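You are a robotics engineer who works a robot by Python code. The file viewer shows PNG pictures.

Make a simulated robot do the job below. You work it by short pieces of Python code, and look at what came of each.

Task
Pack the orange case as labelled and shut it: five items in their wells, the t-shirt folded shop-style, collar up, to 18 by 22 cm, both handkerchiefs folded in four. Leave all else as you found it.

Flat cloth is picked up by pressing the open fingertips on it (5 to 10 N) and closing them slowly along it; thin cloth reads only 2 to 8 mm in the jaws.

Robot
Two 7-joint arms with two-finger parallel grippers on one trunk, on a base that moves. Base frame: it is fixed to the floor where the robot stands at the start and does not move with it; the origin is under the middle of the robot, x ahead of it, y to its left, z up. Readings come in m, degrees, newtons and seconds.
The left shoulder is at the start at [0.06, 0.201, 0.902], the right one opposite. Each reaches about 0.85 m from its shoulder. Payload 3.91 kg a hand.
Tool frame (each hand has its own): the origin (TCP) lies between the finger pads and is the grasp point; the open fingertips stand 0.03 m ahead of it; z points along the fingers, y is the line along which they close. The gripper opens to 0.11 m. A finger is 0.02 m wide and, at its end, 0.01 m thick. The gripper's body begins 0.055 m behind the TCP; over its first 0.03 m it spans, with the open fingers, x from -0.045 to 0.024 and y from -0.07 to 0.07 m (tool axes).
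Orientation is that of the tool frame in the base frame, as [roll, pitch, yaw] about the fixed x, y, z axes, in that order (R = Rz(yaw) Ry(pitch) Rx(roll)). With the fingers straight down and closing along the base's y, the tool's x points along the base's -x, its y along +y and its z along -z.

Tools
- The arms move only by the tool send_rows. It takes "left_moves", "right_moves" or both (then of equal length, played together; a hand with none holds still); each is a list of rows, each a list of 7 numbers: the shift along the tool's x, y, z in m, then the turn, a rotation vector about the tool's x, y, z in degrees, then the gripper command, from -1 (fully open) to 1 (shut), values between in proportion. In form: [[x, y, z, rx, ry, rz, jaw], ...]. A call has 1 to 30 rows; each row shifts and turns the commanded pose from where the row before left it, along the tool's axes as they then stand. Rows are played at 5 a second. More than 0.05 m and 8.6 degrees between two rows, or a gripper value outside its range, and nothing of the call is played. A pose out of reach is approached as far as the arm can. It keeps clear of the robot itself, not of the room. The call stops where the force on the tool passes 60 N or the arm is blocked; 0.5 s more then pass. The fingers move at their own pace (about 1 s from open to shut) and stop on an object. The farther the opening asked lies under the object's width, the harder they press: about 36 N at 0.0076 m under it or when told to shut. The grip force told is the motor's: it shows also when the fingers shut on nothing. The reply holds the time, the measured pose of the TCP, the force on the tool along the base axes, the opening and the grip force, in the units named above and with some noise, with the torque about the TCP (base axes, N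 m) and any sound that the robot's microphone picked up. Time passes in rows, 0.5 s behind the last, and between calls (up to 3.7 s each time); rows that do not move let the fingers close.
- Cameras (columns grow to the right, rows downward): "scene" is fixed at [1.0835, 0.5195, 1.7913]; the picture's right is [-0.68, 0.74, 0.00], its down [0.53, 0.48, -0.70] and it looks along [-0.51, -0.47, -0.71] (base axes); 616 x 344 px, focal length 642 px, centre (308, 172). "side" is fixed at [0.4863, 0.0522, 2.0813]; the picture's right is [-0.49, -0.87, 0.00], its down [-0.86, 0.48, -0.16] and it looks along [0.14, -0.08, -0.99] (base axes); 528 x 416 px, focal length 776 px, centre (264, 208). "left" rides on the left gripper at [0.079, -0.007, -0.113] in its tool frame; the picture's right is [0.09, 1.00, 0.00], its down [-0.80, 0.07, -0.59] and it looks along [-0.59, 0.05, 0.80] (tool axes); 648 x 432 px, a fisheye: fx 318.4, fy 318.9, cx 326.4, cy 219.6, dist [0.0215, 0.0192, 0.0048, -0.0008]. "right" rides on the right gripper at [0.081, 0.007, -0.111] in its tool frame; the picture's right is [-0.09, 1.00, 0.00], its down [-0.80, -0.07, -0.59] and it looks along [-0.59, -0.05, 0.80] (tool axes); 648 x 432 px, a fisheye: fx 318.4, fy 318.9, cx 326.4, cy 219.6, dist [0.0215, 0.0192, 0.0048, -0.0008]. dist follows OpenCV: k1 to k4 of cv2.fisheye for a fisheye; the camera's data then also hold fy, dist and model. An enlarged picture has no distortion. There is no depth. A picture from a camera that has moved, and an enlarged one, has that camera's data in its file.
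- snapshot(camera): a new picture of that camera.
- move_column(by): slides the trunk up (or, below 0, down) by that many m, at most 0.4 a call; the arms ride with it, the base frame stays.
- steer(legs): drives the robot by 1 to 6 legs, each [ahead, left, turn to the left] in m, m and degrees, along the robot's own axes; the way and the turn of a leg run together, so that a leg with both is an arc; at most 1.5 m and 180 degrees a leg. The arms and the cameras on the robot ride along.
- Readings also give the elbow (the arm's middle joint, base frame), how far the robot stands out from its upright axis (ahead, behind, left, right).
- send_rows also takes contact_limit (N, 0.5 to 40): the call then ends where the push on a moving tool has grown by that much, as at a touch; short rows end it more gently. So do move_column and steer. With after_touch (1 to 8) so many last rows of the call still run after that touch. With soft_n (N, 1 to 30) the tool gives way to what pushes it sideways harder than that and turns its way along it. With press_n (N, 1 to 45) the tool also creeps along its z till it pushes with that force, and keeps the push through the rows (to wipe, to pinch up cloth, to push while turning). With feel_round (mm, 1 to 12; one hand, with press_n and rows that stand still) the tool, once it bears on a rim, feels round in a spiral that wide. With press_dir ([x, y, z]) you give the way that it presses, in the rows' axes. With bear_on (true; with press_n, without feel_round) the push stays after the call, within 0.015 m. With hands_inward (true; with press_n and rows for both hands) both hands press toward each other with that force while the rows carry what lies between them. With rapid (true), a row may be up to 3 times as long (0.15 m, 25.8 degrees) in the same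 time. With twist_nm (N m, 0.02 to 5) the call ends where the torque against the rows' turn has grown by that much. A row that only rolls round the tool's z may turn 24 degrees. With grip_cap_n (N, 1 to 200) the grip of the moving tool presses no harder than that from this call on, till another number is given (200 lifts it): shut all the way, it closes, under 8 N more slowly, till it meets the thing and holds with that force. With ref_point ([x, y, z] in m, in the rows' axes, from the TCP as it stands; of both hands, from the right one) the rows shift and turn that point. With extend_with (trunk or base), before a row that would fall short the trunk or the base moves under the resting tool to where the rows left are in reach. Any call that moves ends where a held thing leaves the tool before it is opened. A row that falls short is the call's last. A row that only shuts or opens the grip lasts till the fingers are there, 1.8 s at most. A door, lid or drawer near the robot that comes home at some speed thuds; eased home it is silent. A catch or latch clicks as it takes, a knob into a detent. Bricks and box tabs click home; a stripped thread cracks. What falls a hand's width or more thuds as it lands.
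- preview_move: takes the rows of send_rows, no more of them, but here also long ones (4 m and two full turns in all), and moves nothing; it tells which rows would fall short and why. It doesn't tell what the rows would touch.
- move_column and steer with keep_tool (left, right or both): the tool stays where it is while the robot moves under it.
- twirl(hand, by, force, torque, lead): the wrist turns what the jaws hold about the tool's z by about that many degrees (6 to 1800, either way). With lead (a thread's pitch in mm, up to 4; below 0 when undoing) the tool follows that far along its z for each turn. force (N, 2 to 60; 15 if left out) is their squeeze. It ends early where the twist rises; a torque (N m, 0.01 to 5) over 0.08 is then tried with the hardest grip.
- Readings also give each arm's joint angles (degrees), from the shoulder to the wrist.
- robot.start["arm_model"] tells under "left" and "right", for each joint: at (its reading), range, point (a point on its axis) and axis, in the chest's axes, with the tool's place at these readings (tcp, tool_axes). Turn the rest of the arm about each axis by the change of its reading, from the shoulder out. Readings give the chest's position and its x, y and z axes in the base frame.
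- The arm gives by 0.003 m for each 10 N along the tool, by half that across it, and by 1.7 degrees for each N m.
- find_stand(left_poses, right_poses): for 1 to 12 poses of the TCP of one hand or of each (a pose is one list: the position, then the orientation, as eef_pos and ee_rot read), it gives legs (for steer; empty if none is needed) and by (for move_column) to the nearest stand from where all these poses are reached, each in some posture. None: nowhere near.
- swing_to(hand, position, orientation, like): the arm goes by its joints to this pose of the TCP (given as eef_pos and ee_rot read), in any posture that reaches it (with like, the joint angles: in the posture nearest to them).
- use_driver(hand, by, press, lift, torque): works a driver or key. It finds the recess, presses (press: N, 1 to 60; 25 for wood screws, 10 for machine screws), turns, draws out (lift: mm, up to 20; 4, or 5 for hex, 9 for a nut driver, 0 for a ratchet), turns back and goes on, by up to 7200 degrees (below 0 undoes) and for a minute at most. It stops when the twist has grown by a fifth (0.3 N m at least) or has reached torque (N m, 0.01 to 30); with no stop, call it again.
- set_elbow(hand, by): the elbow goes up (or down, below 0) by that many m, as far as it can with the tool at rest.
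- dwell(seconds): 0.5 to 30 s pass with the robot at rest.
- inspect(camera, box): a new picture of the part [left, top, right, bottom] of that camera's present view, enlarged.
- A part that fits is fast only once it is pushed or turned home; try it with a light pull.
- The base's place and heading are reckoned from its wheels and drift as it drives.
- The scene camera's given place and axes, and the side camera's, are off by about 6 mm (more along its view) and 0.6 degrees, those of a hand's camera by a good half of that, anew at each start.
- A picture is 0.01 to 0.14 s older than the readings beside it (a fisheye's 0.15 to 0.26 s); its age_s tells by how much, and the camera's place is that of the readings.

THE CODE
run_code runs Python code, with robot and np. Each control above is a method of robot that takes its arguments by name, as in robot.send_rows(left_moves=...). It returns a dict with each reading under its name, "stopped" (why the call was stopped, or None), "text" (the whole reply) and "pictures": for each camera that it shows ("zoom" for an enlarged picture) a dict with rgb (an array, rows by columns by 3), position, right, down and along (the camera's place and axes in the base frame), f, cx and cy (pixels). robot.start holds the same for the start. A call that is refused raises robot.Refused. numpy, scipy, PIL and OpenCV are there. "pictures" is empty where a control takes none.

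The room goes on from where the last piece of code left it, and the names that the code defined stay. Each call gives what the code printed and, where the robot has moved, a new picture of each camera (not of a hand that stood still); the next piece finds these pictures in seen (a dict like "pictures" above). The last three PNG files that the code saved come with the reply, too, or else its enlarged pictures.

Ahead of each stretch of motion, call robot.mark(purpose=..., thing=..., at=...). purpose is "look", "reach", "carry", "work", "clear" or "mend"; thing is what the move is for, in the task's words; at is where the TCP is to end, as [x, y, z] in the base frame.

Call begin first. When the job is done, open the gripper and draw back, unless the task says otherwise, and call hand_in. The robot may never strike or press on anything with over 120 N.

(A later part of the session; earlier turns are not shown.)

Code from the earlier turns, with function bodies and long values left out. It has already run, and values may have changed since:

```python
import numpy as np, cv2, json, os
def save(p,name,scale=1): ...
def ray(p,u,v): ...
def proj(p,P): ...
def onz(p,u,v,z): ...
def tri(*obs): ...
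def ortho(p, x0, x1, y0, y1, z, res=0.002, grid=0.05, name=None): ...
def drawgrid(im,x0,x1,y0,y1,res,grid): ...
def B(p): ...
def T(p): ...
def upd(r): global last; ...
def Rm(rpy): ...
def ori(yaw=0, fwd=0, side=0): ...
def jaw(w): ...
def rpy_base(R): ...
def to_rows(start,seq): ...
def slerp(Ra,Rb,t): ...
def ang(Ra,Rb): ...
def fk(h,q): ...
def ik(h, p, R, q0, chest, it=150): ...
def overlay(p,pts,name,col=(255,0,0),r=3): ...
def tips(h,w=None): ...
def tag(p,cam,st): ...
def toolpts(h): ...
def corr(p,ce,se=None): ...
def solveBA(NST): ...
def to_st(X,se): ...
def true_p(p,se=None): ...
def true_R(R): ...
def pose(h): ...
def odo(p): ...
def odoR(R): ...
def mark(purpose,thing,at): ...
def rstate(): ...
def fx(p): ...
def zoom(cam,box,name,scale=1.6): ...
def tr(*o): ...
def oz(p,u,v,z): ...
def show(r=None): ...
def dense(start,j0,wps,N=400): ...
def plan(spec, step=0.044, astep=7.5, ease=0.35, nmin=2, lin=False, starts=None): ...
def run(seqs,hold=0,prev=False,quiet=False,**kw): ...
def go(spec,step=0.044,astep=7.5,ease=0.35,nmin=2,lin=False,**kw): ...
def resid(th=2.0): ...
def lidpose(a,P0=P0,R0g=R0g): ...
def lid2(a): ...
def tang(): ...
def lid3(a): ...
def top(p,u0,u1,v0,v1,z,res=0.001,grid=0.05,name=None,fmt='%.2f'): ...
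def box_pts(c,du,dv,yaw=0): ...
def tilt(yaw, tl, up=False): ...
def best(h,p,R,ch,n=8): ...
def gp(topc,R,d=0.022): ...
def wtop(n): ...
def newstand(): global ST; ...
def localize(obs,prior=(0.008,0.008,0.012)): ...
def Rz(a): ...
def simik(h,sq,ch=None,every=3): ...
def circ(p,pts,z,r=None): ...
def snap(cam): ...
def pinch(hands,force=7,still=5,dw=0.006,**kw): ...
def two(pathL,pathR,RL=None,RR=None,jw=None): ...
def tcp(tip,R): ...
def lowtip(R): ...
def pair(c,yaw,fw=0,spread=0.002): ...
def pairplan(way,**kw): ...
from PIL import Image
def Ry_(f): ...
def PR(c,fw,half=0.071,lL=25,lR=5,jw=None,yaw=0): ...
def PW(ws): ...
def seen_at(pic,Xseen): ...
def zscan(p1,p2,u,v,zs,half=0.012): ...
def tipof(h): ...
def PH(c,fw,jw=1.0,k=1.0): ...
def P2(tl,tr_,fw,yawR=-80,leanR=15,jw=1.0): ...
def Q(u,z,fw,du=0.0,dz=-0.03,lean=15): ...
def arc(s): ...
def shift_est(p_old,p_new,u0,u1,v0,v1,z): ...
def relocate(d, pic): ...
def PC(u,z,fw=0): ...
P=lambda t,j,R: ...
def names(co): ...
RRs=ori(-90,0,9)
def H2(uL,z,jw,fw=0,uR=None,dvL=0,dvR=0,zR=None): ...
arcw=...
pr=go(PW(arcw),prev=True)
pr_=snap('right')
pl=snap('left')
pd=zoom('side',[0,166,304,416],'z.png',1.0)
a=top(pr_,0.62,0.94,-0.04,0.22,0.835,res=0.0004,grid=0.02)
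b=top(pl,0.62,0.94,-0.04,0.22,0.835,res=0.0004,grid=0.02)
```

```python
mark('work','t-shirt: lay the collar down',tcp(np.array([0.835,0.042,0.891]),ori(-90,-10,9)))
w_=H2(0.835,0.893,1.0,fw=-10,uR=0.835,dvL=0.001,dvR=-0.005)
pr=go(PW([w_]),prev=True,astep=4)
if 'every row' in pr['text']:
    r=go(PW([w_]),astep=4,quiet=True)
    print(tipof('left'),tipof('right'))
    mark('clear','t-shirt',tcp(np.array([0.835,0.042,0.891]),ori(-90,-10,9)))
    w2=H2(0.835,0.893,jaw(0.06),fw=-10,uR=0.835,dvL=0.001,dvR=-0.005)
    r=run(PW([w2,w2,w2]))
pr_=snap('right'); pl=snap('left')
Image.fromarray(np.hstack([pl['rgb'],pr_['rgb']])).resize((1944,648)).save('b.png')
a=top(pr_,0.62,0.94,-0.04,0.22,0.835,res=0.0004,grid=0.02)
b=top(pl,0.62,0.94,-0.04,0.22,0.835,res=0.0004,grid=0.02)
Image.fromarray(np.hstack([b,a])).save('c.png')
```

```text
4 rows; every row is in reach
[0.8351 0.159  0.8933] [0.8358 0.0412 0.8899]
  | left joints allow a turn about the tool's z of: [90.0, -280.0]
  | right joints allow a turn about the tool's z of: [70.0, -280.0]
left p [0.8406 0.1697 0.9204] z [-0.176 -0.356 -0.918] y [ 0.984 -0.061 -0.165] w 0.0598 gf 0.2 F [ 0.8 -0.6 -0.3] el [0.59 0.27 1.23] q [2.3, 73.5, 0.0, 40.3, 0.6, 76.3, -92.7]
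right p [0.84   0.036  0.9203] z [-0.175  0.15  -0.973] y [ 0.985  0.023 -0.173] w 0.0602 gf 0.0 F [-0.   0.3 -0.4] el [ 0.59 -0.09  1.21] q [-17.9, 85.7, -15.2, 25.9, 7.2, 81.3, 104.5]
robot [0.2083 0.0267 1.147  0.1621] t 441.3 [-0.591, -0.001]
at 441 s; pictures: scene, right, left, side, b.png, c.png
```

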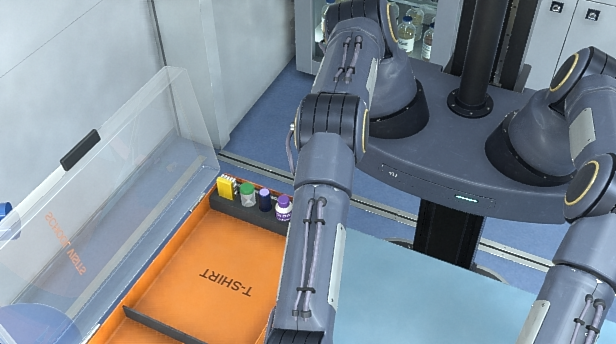

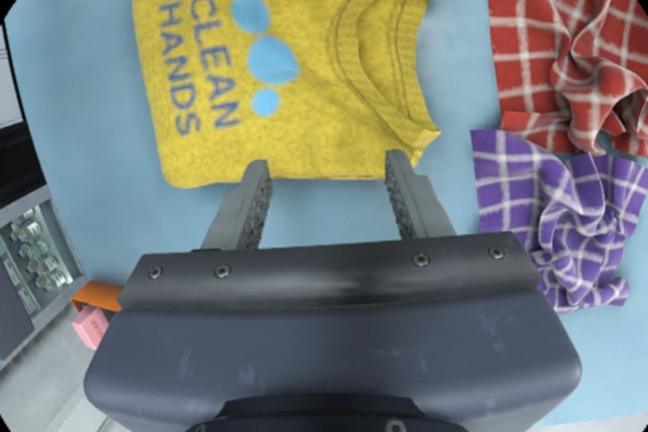

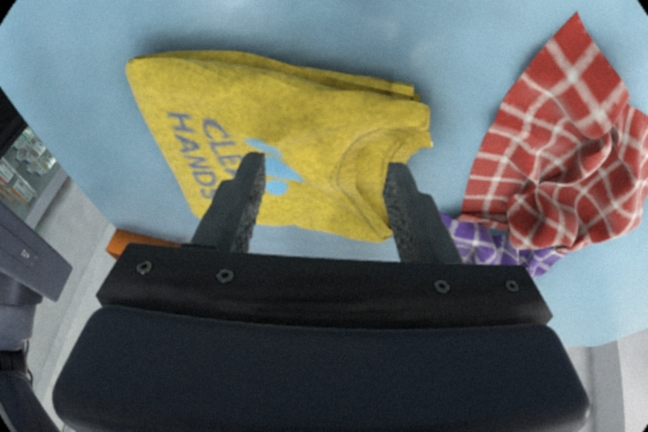

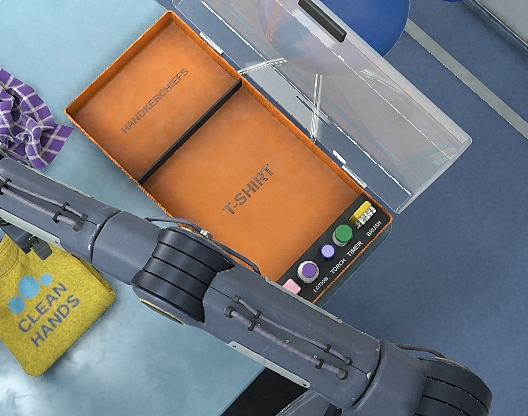

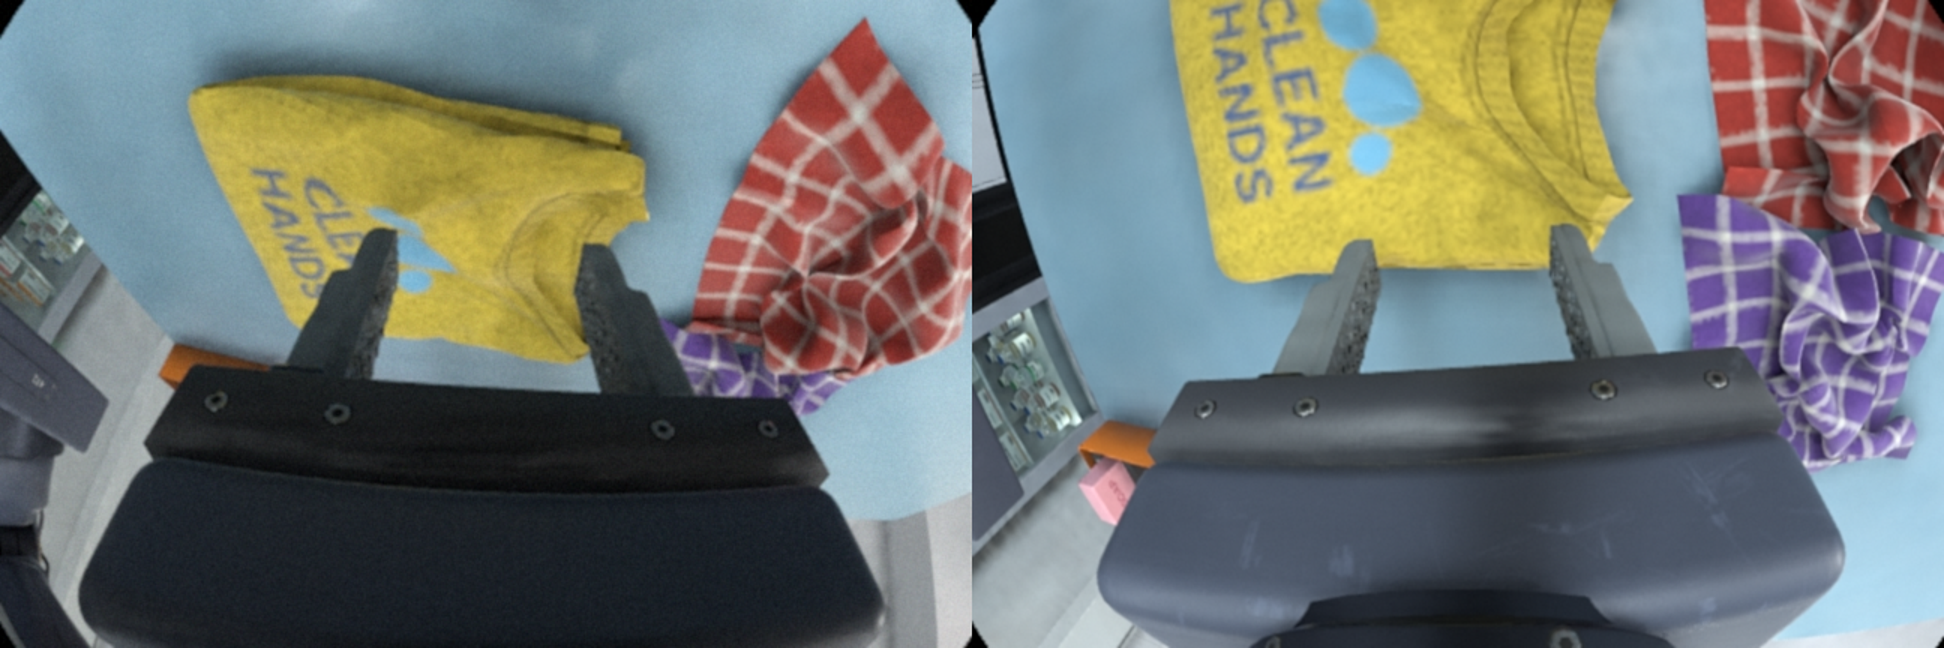

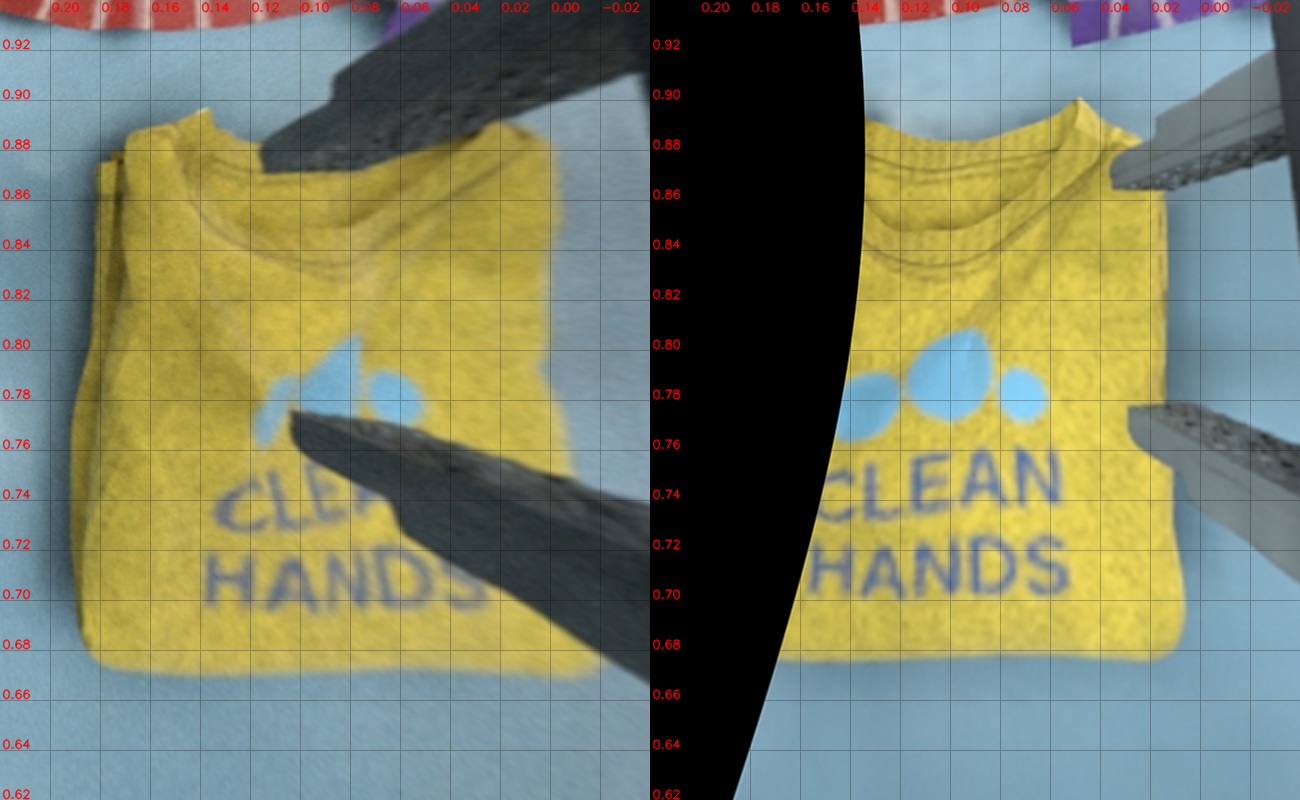

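```python
def SD(du,dv,z,jw,oL,oR,off=(0,0)):
    return {'left':P([0.848+du-off[0],0.030+dv-off[1],z],jw,ori(*oL)),'right':P([0.722+du-off[0],0.030+dv-off[1],z],jw,ori(*oR))}
def sdpath(yL,fL0,fL1,sL1,fR0,fR1,off):
    j=1.0
    return [SD(0,0,0.89,j,(yL,fL0,5),(0,fR0,5),off),SD(0,0,0.828,j,(yL,fL0,5),(0,fR0,5),off),
            SD(-0.06,-0.10,0.90,j,(yL,(fL0+fL1)/2,0),(0,fR0,5),off),SD(-0.115,-0.25,0.905,j,(yL,fL1,sL1*0.7),(0,fR1,5),off),SD(-0.137,-0.348,0.84,j,(yL,fL1,sL1),(0,fR1,5),off)]
import itertools
for off in [(0,0),(0,-0.06),(0,-0.12),(0.03,-0.09)]:
  for (yL,fL0,fL1,sL1,fR0,fR1) in [(0,5,0,0,20,20),(0,10,10,-15,25,25),(-175,5,5,0,12,12),(-175,10,10,-15,18,18)]:
    try:
        pr=go(PW(sdpath(yL,fL0,fL1,sL1,fR0,fR1,off)),prev=True,quiet=True)
        print(off,(yL,fL0,fL1,sL1,fR0,fR1),'OK' if 'every row' in pr['text'] else 'no')
    except Exception as e: print('ERR',str(e)[:200])
```

```text
26 rows; left hand would fall short: row 23, 24, 25, 26 (row 23: joint 4 at its end (1 is at the shoulder); short by 0.027 m and 0.0 degrees; no clear posture reaches the last pose from here; it does with the base 0.2 m ahead and 0.0 to the left and the trunk moved by -0.15; with extend_with the robot looks for a place from which the rows are in reach)
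(0, 0) (0, 5, 0, 0, 20, 20) no
26 rows; every row is in reach
(0, 0) (0, 10, 10, -15, 25, 25) OK
25 rows; left hand would fall short: row 23, 24, 25 (row 23: joint 4 at its end (1 is at the shoulder); short by 0.039 m and 0.0 degrees; no clear posture reaches the last pose from here; it does with the base 0.0 m ahead and -0.2 to the left; with extend_with the robot looks for a place from which the rows are in reach)
(0, 0) (-175, 5, 5, 0, 12, 12) no
25 rows; every row is in reach
(0, 0) (-175, 10, 10, -15, 18, 18) OK
26 rows; left hand would fall short: row 25, 26 (row 25: joint 4 at its end (1 is at the shoulder); short by 0.008 m and 0.0 degrees; no clear posture reaches the last pose from here; it does with the base 0.0 m ahead and -0.2 to the left; it does with the tool turned by [-29.0, -9.0, 0.0] degrees about the base axes; with extend_with the robot looks for a place from which the rows are in reach)
(0, -0.06) (0, 5, 0, 0, 20, 20) no
26 rows; every row is in reach
(0, -0.06) (0, 10, 10, -15, 25, 25) OK
25 rows; every row is in reach
(0, -0.06) (-175, 5, 5, 0, 12, 12) OK
25 rows; every row is in reach
(0, -0.06) (-175, 10, 10, -15, 18, 18) OK
26 rows; every row is in reach
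(0, -0.12) (0, 5, 0, 0, 20, 20) OK
26 rows; every row is in reach
(0, -0.12) (0, 10, 10, -15, 25, 25) OK
25 rows; every row is in reach
(0, -0.12) (-175, 5, 5, 0, 12, 12) OK
25 rows; every row is in reach
(0, -0.12) (-175, 10, 10, -15, 18, 18) OK
26 rows; every row is in reach
(0.03, -0.09) (0, 5, 0, 0, 20, 20) OK
26 rows; every row is in reach
(0.03, -0.09) (0, 10, 10, -15, 25, 25) OK
25 rows; every row is in reach
(0.03, -0.09) (-175, 5, 5, 0, 12, 12) OK
25 rows; every row is in reach
(0.03, -0.09) (-175, 10, 10, -15, 18, 18) OK
at 441 s; pictures: scene, side
```

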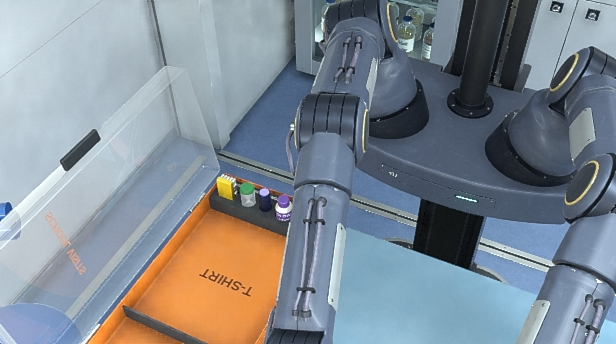

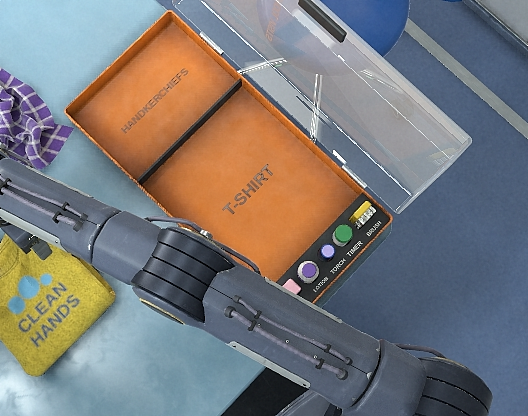

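```python
oL0=(-175,5,5); oR0=(0,12,5)
def sdp(sL1,fL1,fR1,zE=0.845):
    j=1.0
    return [SD(-0.06,-0.10,0.90,j,(-175,(5+fL1)/2,0),(0,12,5)),SD(-0.115,-0.25,0.905,j,(-175,fL1,sL1*0.7),(0,fR1,5)),SD(-0.137,-0.348,zE,j,(-175,fL1,sL1),(0,fR1,5))]
jo=jaw(0.048)
app=[{'left':P([0.848,0.125,0.915],jo,ori(-135,-2,-10)),'right':P([0.755,0.015,0.915],jo,ori(-42,4,7))},
     SD(0,0,0.885,jo,oL0,oR0),SD(0,0,0.868,jo,oL0,oR0)]
for c in [(-8,10,14),(-10,10,14),(-12,10,14),(-8,14,16)]:
    pr=go(PW(app+[SD(0,0,0.828,jo,oL0,oR0)]+sdp(*c)),prev=True,quiet=True); print(c,'every row' in pr['text'])
pr=go(PW(app),prev=True)
if 'every row' in pr['text']:
    mark('reach','t-shirt: right edge of the folded shirt',tcp(np.array([0.722,0.03,0.868]),ori(*oR0)))
    r=go(PW(app))
pr_=snap('right'); pl=snap('left')
Image.fromarray(np.hstack([pl['rgb'],pr_['rgb']])).resize((1944,648)).save('b.png')
a=top(pr_,0.62,0.94,-0.04,0.22,0.832,res=0.0004,grid=0.02)
b=top(pl,0.62,0.94,-0.04,0.22,0.832,res=0.0004,grid=0.02)
Image.fromarray(np.hstack([b,a])).save('c.png')
```

```text
25 rows; left hand would fall short: row 25 (row 25: joint 4 at its end (1 is at the shoulder); short by 0.012 m and 0.0 degrees; no clear posture reaches the last pose from here; it does with the base 0.1 m ahead and 0.0 to the left and the trunk moved by -0.15; it does with the tool turned by [-27.0, -12.0, -5.0] degrees about the base axes; with extend_with the robot looks for a place from which the rows are in reach)
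(-8, 10, 14) False
25 rows; every row is in reach
(-10, 10, 14) True
25 rows; every row is in reach
(-12, 10, 14) True
25 rows; every row is in reach
(-8, 14, 16) True
15 rows; every row is in reach
  | left joints allow a turn about the tool's z of: [30.0, -180.0]
  | right joints allow a turn about the tool's z of: [190.0, -250.0]
left p [0.845  0.0271 0.8975] z [ 0.087  0.086 -0.992] y [ 0.087 -0.993 -0.078] w 0.0479 gf 0.0 F [-0.2  0.3 -0.2] el [0.58 0.15 1.24] q [-18.8, 80.1, 0.1, 44.1, -28.9, 62.3, -142.3]
right p [0.7154 0.0272 0.8975] z [ 0.21   0.087 -0.974] y [-0.003  0.996  0.089] w 0.0473 gf 0.2 F [ 0.2  0.3 -0.4] el [ 0.52 -0.1   1.35] q [-28.7, 60.5, -10.7, 93.2, -24.1, 23.0, 44.1]
robot [0.2078 0.026  1.147  0.1621] t 445.3 [-0.591, -0.001]
at 445 s; pictures: scene, right, left, side, b.png, c.png
```

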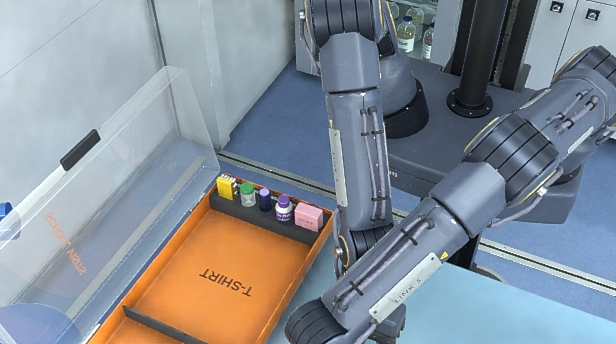

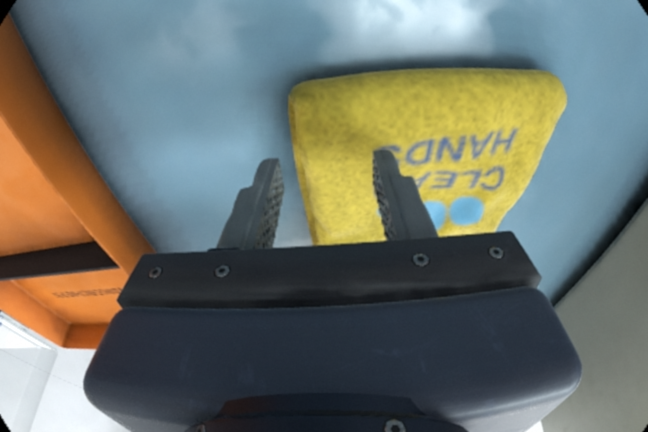

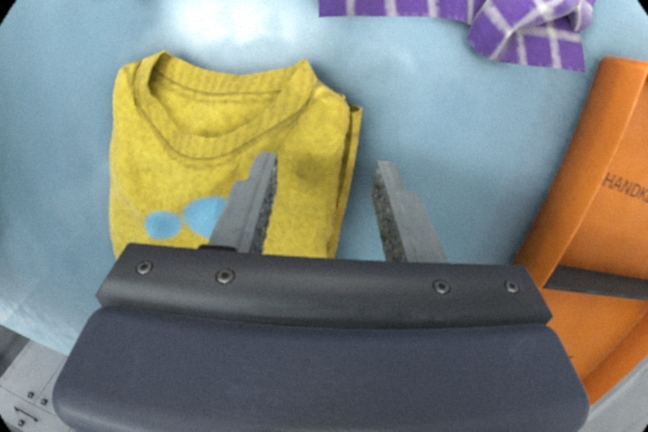

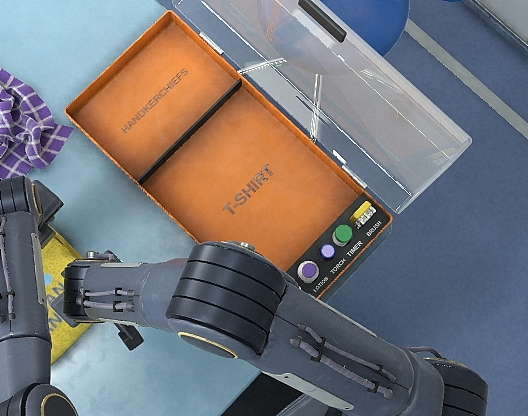

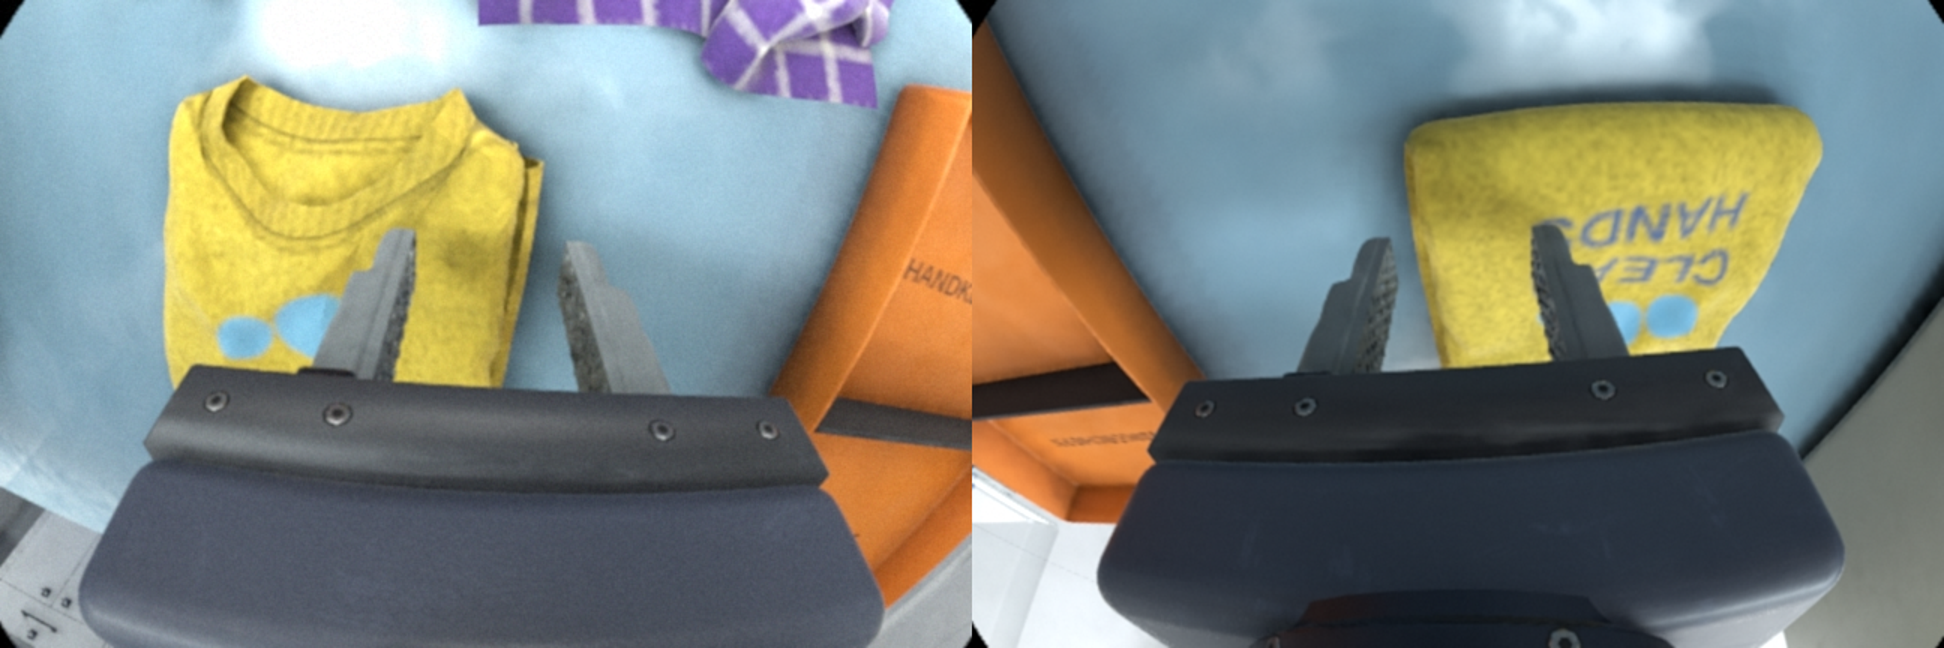

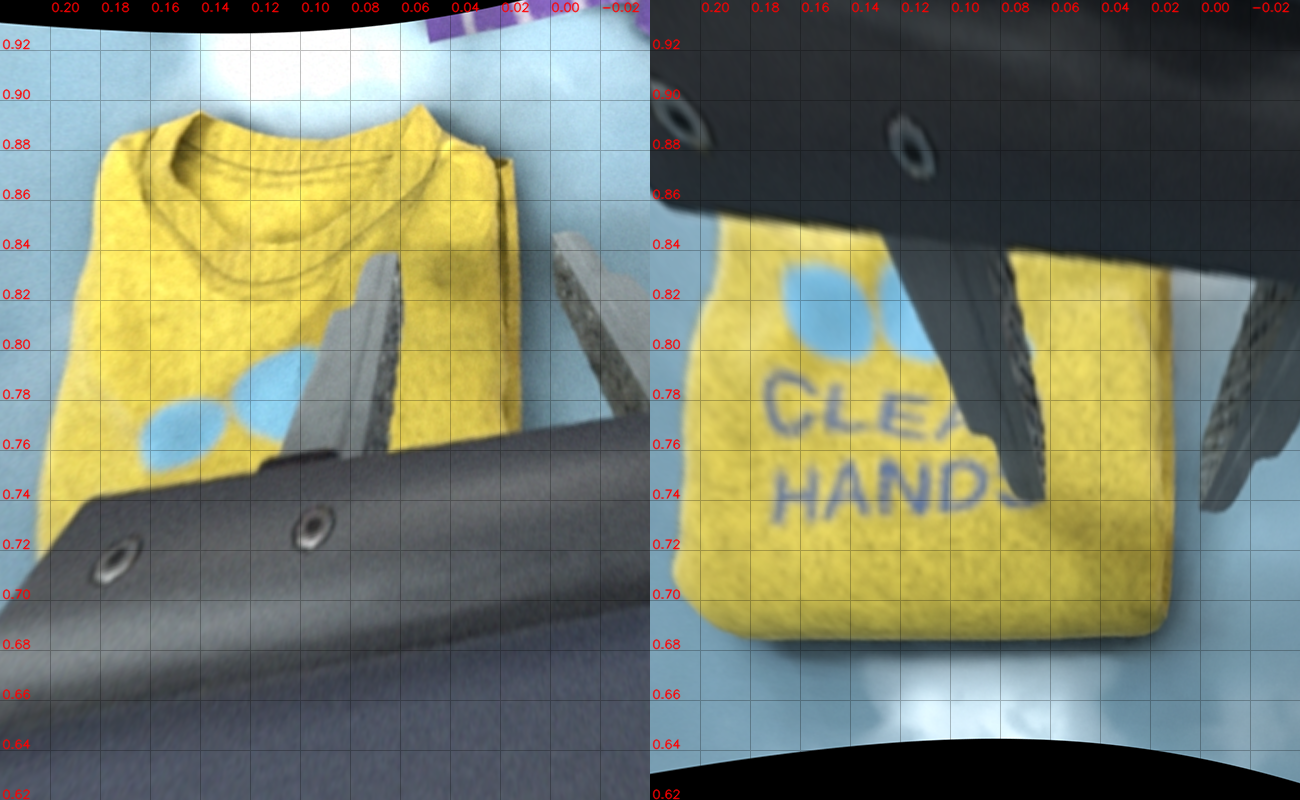

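```python
mark('reach','t-shirt: pinch the folded edge',tcp(np.array([0.724,0.031,0.828]),ori(*oR0)))
r=go(PW([SD(0.002,0.001,0.8305,jo,oL0,oR0)]),step=0.012,quiet=True)
print(tipof('left'),tipof('right'))
pr_=snap('right'); pl=snap('left')
Image.fromarray(np.hstack([pl['rgb'],pr_['rgb']])).resize((1944,648)).save('a.png')
r=pinch(['left','right'],force=7,still=4)
print(tipof('left'),tipof('right'))
pr_=snap('right'); pl=snap('left')
Image.fromarray(np.hstack([pl['rgb'],pr_['rgb']])).resize((1944,648)).save('b.png')
a=top(pr_,0.62,0.94,-0.04,0.22,0.832,res=0.0004,grid=0.02)
b=top(pl,0.62,0.94,-0.04,0.22,0.832,res=0.0004,grid=0.02)
Image.fromarray(np.hstack([b,a])).save('c.png')
```

```text
[0.8497 0.0311 0.8302] [0.7247 0.0319 0.8306]
  | left joints allow a turn about the tool's z of: [30.0, -190.0]
  | right joints allow a turn about the tool's z of: [190.0, -250.0]
left p [0.8486 0.0293 0.8579] z [ 0.089  0.089 -0.992] y [ 0.089 -0.993 -0.082] w 0.0073 gf 15.6 F [-1.1  1.1  7.4] el [0.59 0.14 1.21] q [-17.4, 85.4, -0.2, 40.2, -29.5, 60.4, -142.7]
right p [0.7199 0.0306 0.8578] z [ 0.211  0.095 -0.973] y [0.001 0.995 0.097] w 0.008 gf 9.9 F [0.4 0.9 7.7] el [ 0.54 -0.09  1.32] q [-27.3, 66.6, -11.3, 90.4, -23.9, 19.1, 44.2]
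robot [0.2067 0.0263 1.1471 0.1621] t 462.8 [-0.591, -0.001]
[0.8512 0.032  0.8281] [0.7262 0.0334 0.8286]
at 463 s; pictures: scene, right, left, side, a.png, b.png, c.png
```

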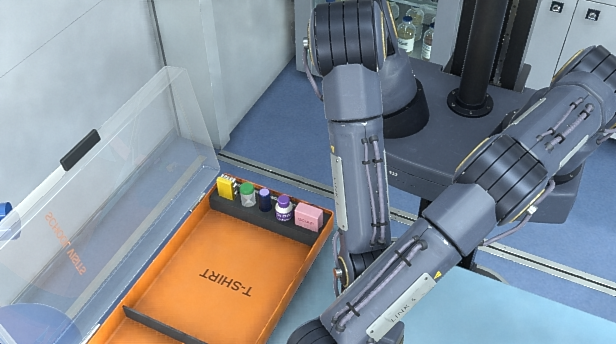

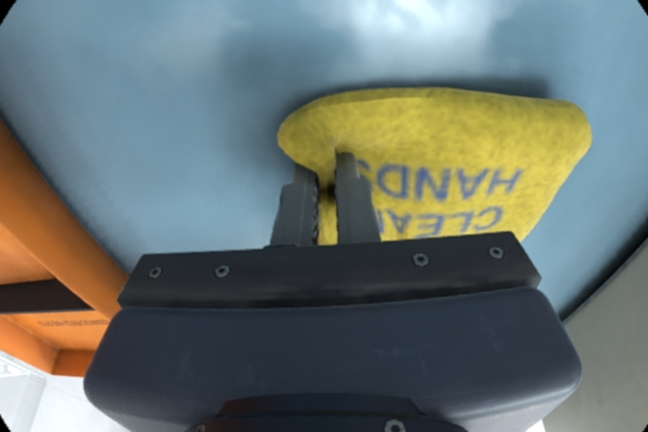

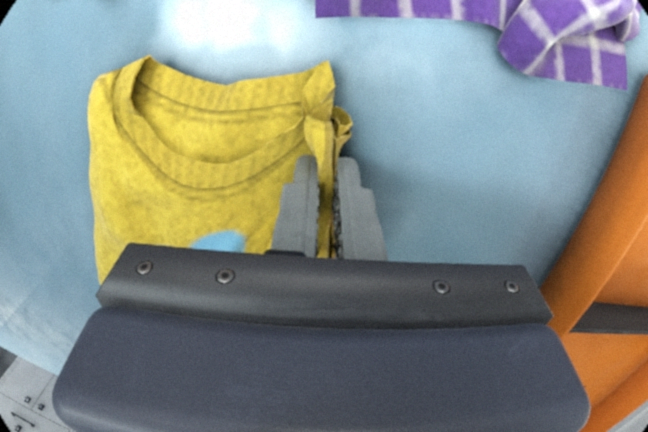

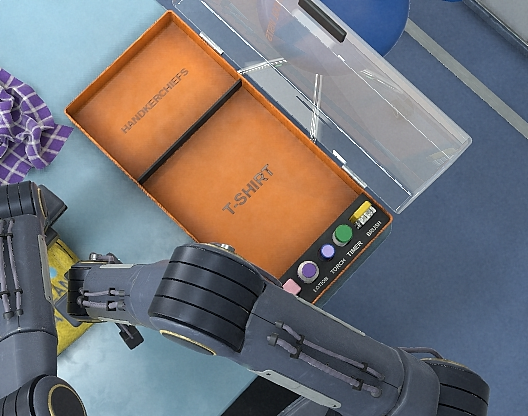

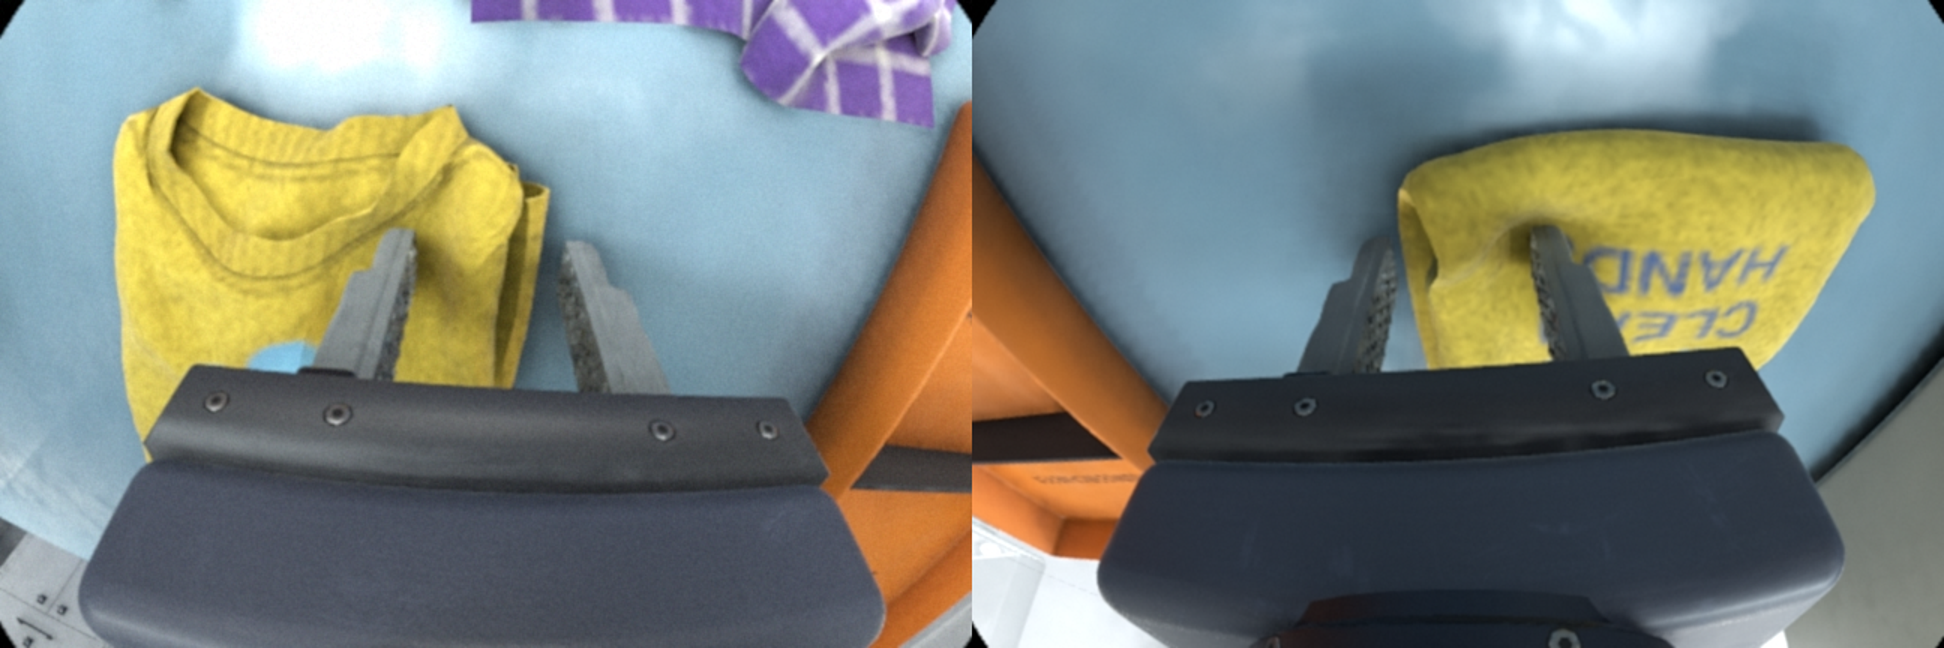

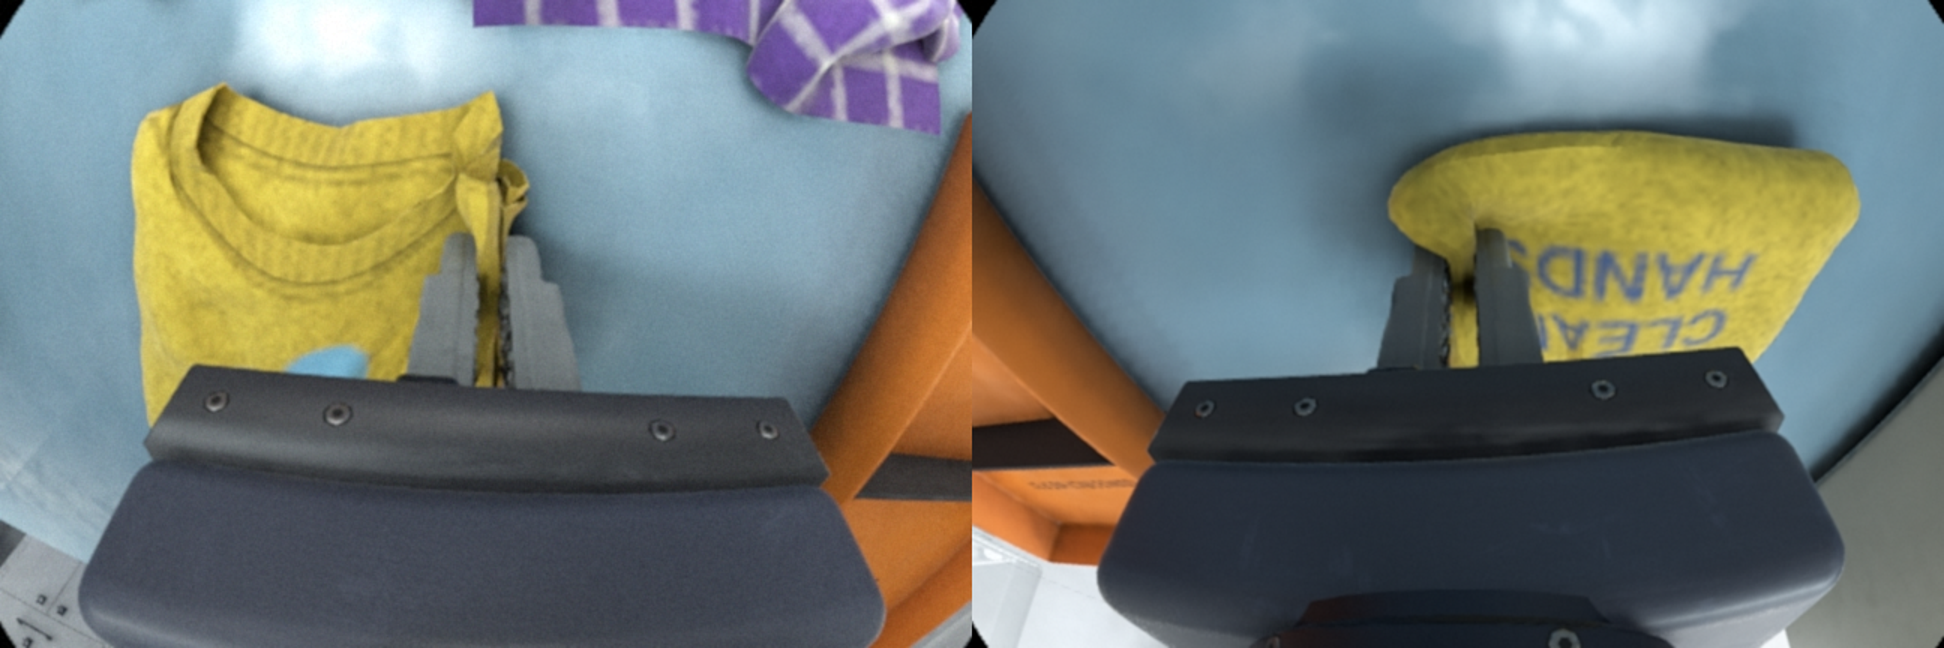

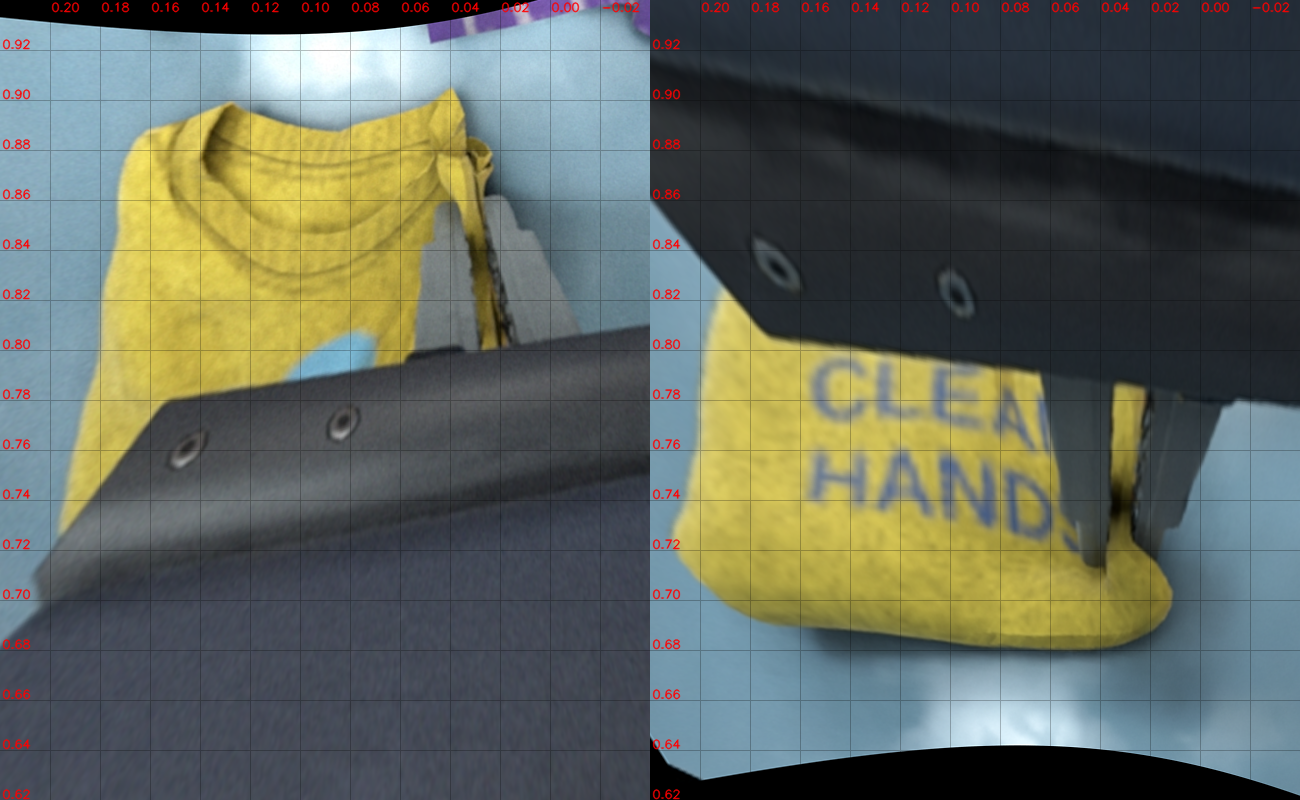

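```python
def SD(du,dv,z,jw,oL,oR):
    return {'left':P([0.851+du,0.032+dv,z],jw,ori(*oL)),'right':P([0.726+du,0.033+dv,z],jw,ori(*oR))}
mark('carry','t-shirt to its bay',tcp(np.array([0.676,-0.052,0.892]),ori(*oR0)))
w=[SD(-0.008,-0.012,0.846,1.0,(-175,5,5),(0,12,5)),SD(-0.05,-0.085,0.892,1.0,(-175,7,2),(0,12,5))]
pr=go(PW(w),prev=True,step=0.02)
if 'every row' in pr['text']:
    r=go(PW(w),step=0.02)
pr_=snap('right'); pl=snap('left')
Image.fromarray(np.hstack([pl['rgb'],pr_['rgb']])).resize((1944,648)).save('b.png')
a=top(pr_,0.58,0.90,-0.14,0.12,0.835,res=0.0004,grid=0.02)
b=top(pl,0.58,0.90,-0.14,0.12,0.835,res=0.0004,grid=0.02)
Image.fromarray(np.hstack([b,a])).save('c.png')
```

```text
8 rows; every row is in reach
  | left joints allow a turn about the tool's z of: [50.0, -230.0]
  | right joints allow a turn about the tool's z of: [150.0, -170.0]
left p [ 0.7957 -0.054   0.9184] z [ 0.121  0.038 -0.992] y [ 0.085 -0.996 -0.028] w 0.0066 gf 13.8 F [-0.5  0.3 -0.2] el [0.56 0.11 1.27] q [-27.2, 76.7, 1.1, 53.2, -28.8, 57.6, -131.9]
right p [ 0.6689 -0.0557  0.9191] z [ 0.204  0.075 -0.976] y [0.002 0.997 0.077] w 0.0077 gf 8.4 F [ 0.3  0.  -0.4] el [ 0.5  -0.15  1.39] q [-25.2, 48.8, -14.5, 109.6, -26.3, 16.8, 39.8]
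robot [0.2074 0.0256 1.147  0.1621] t 465.5 [-0.591, -0.001]
at 465 s; pictures: scene, right, left, side, b.png, c.png
```

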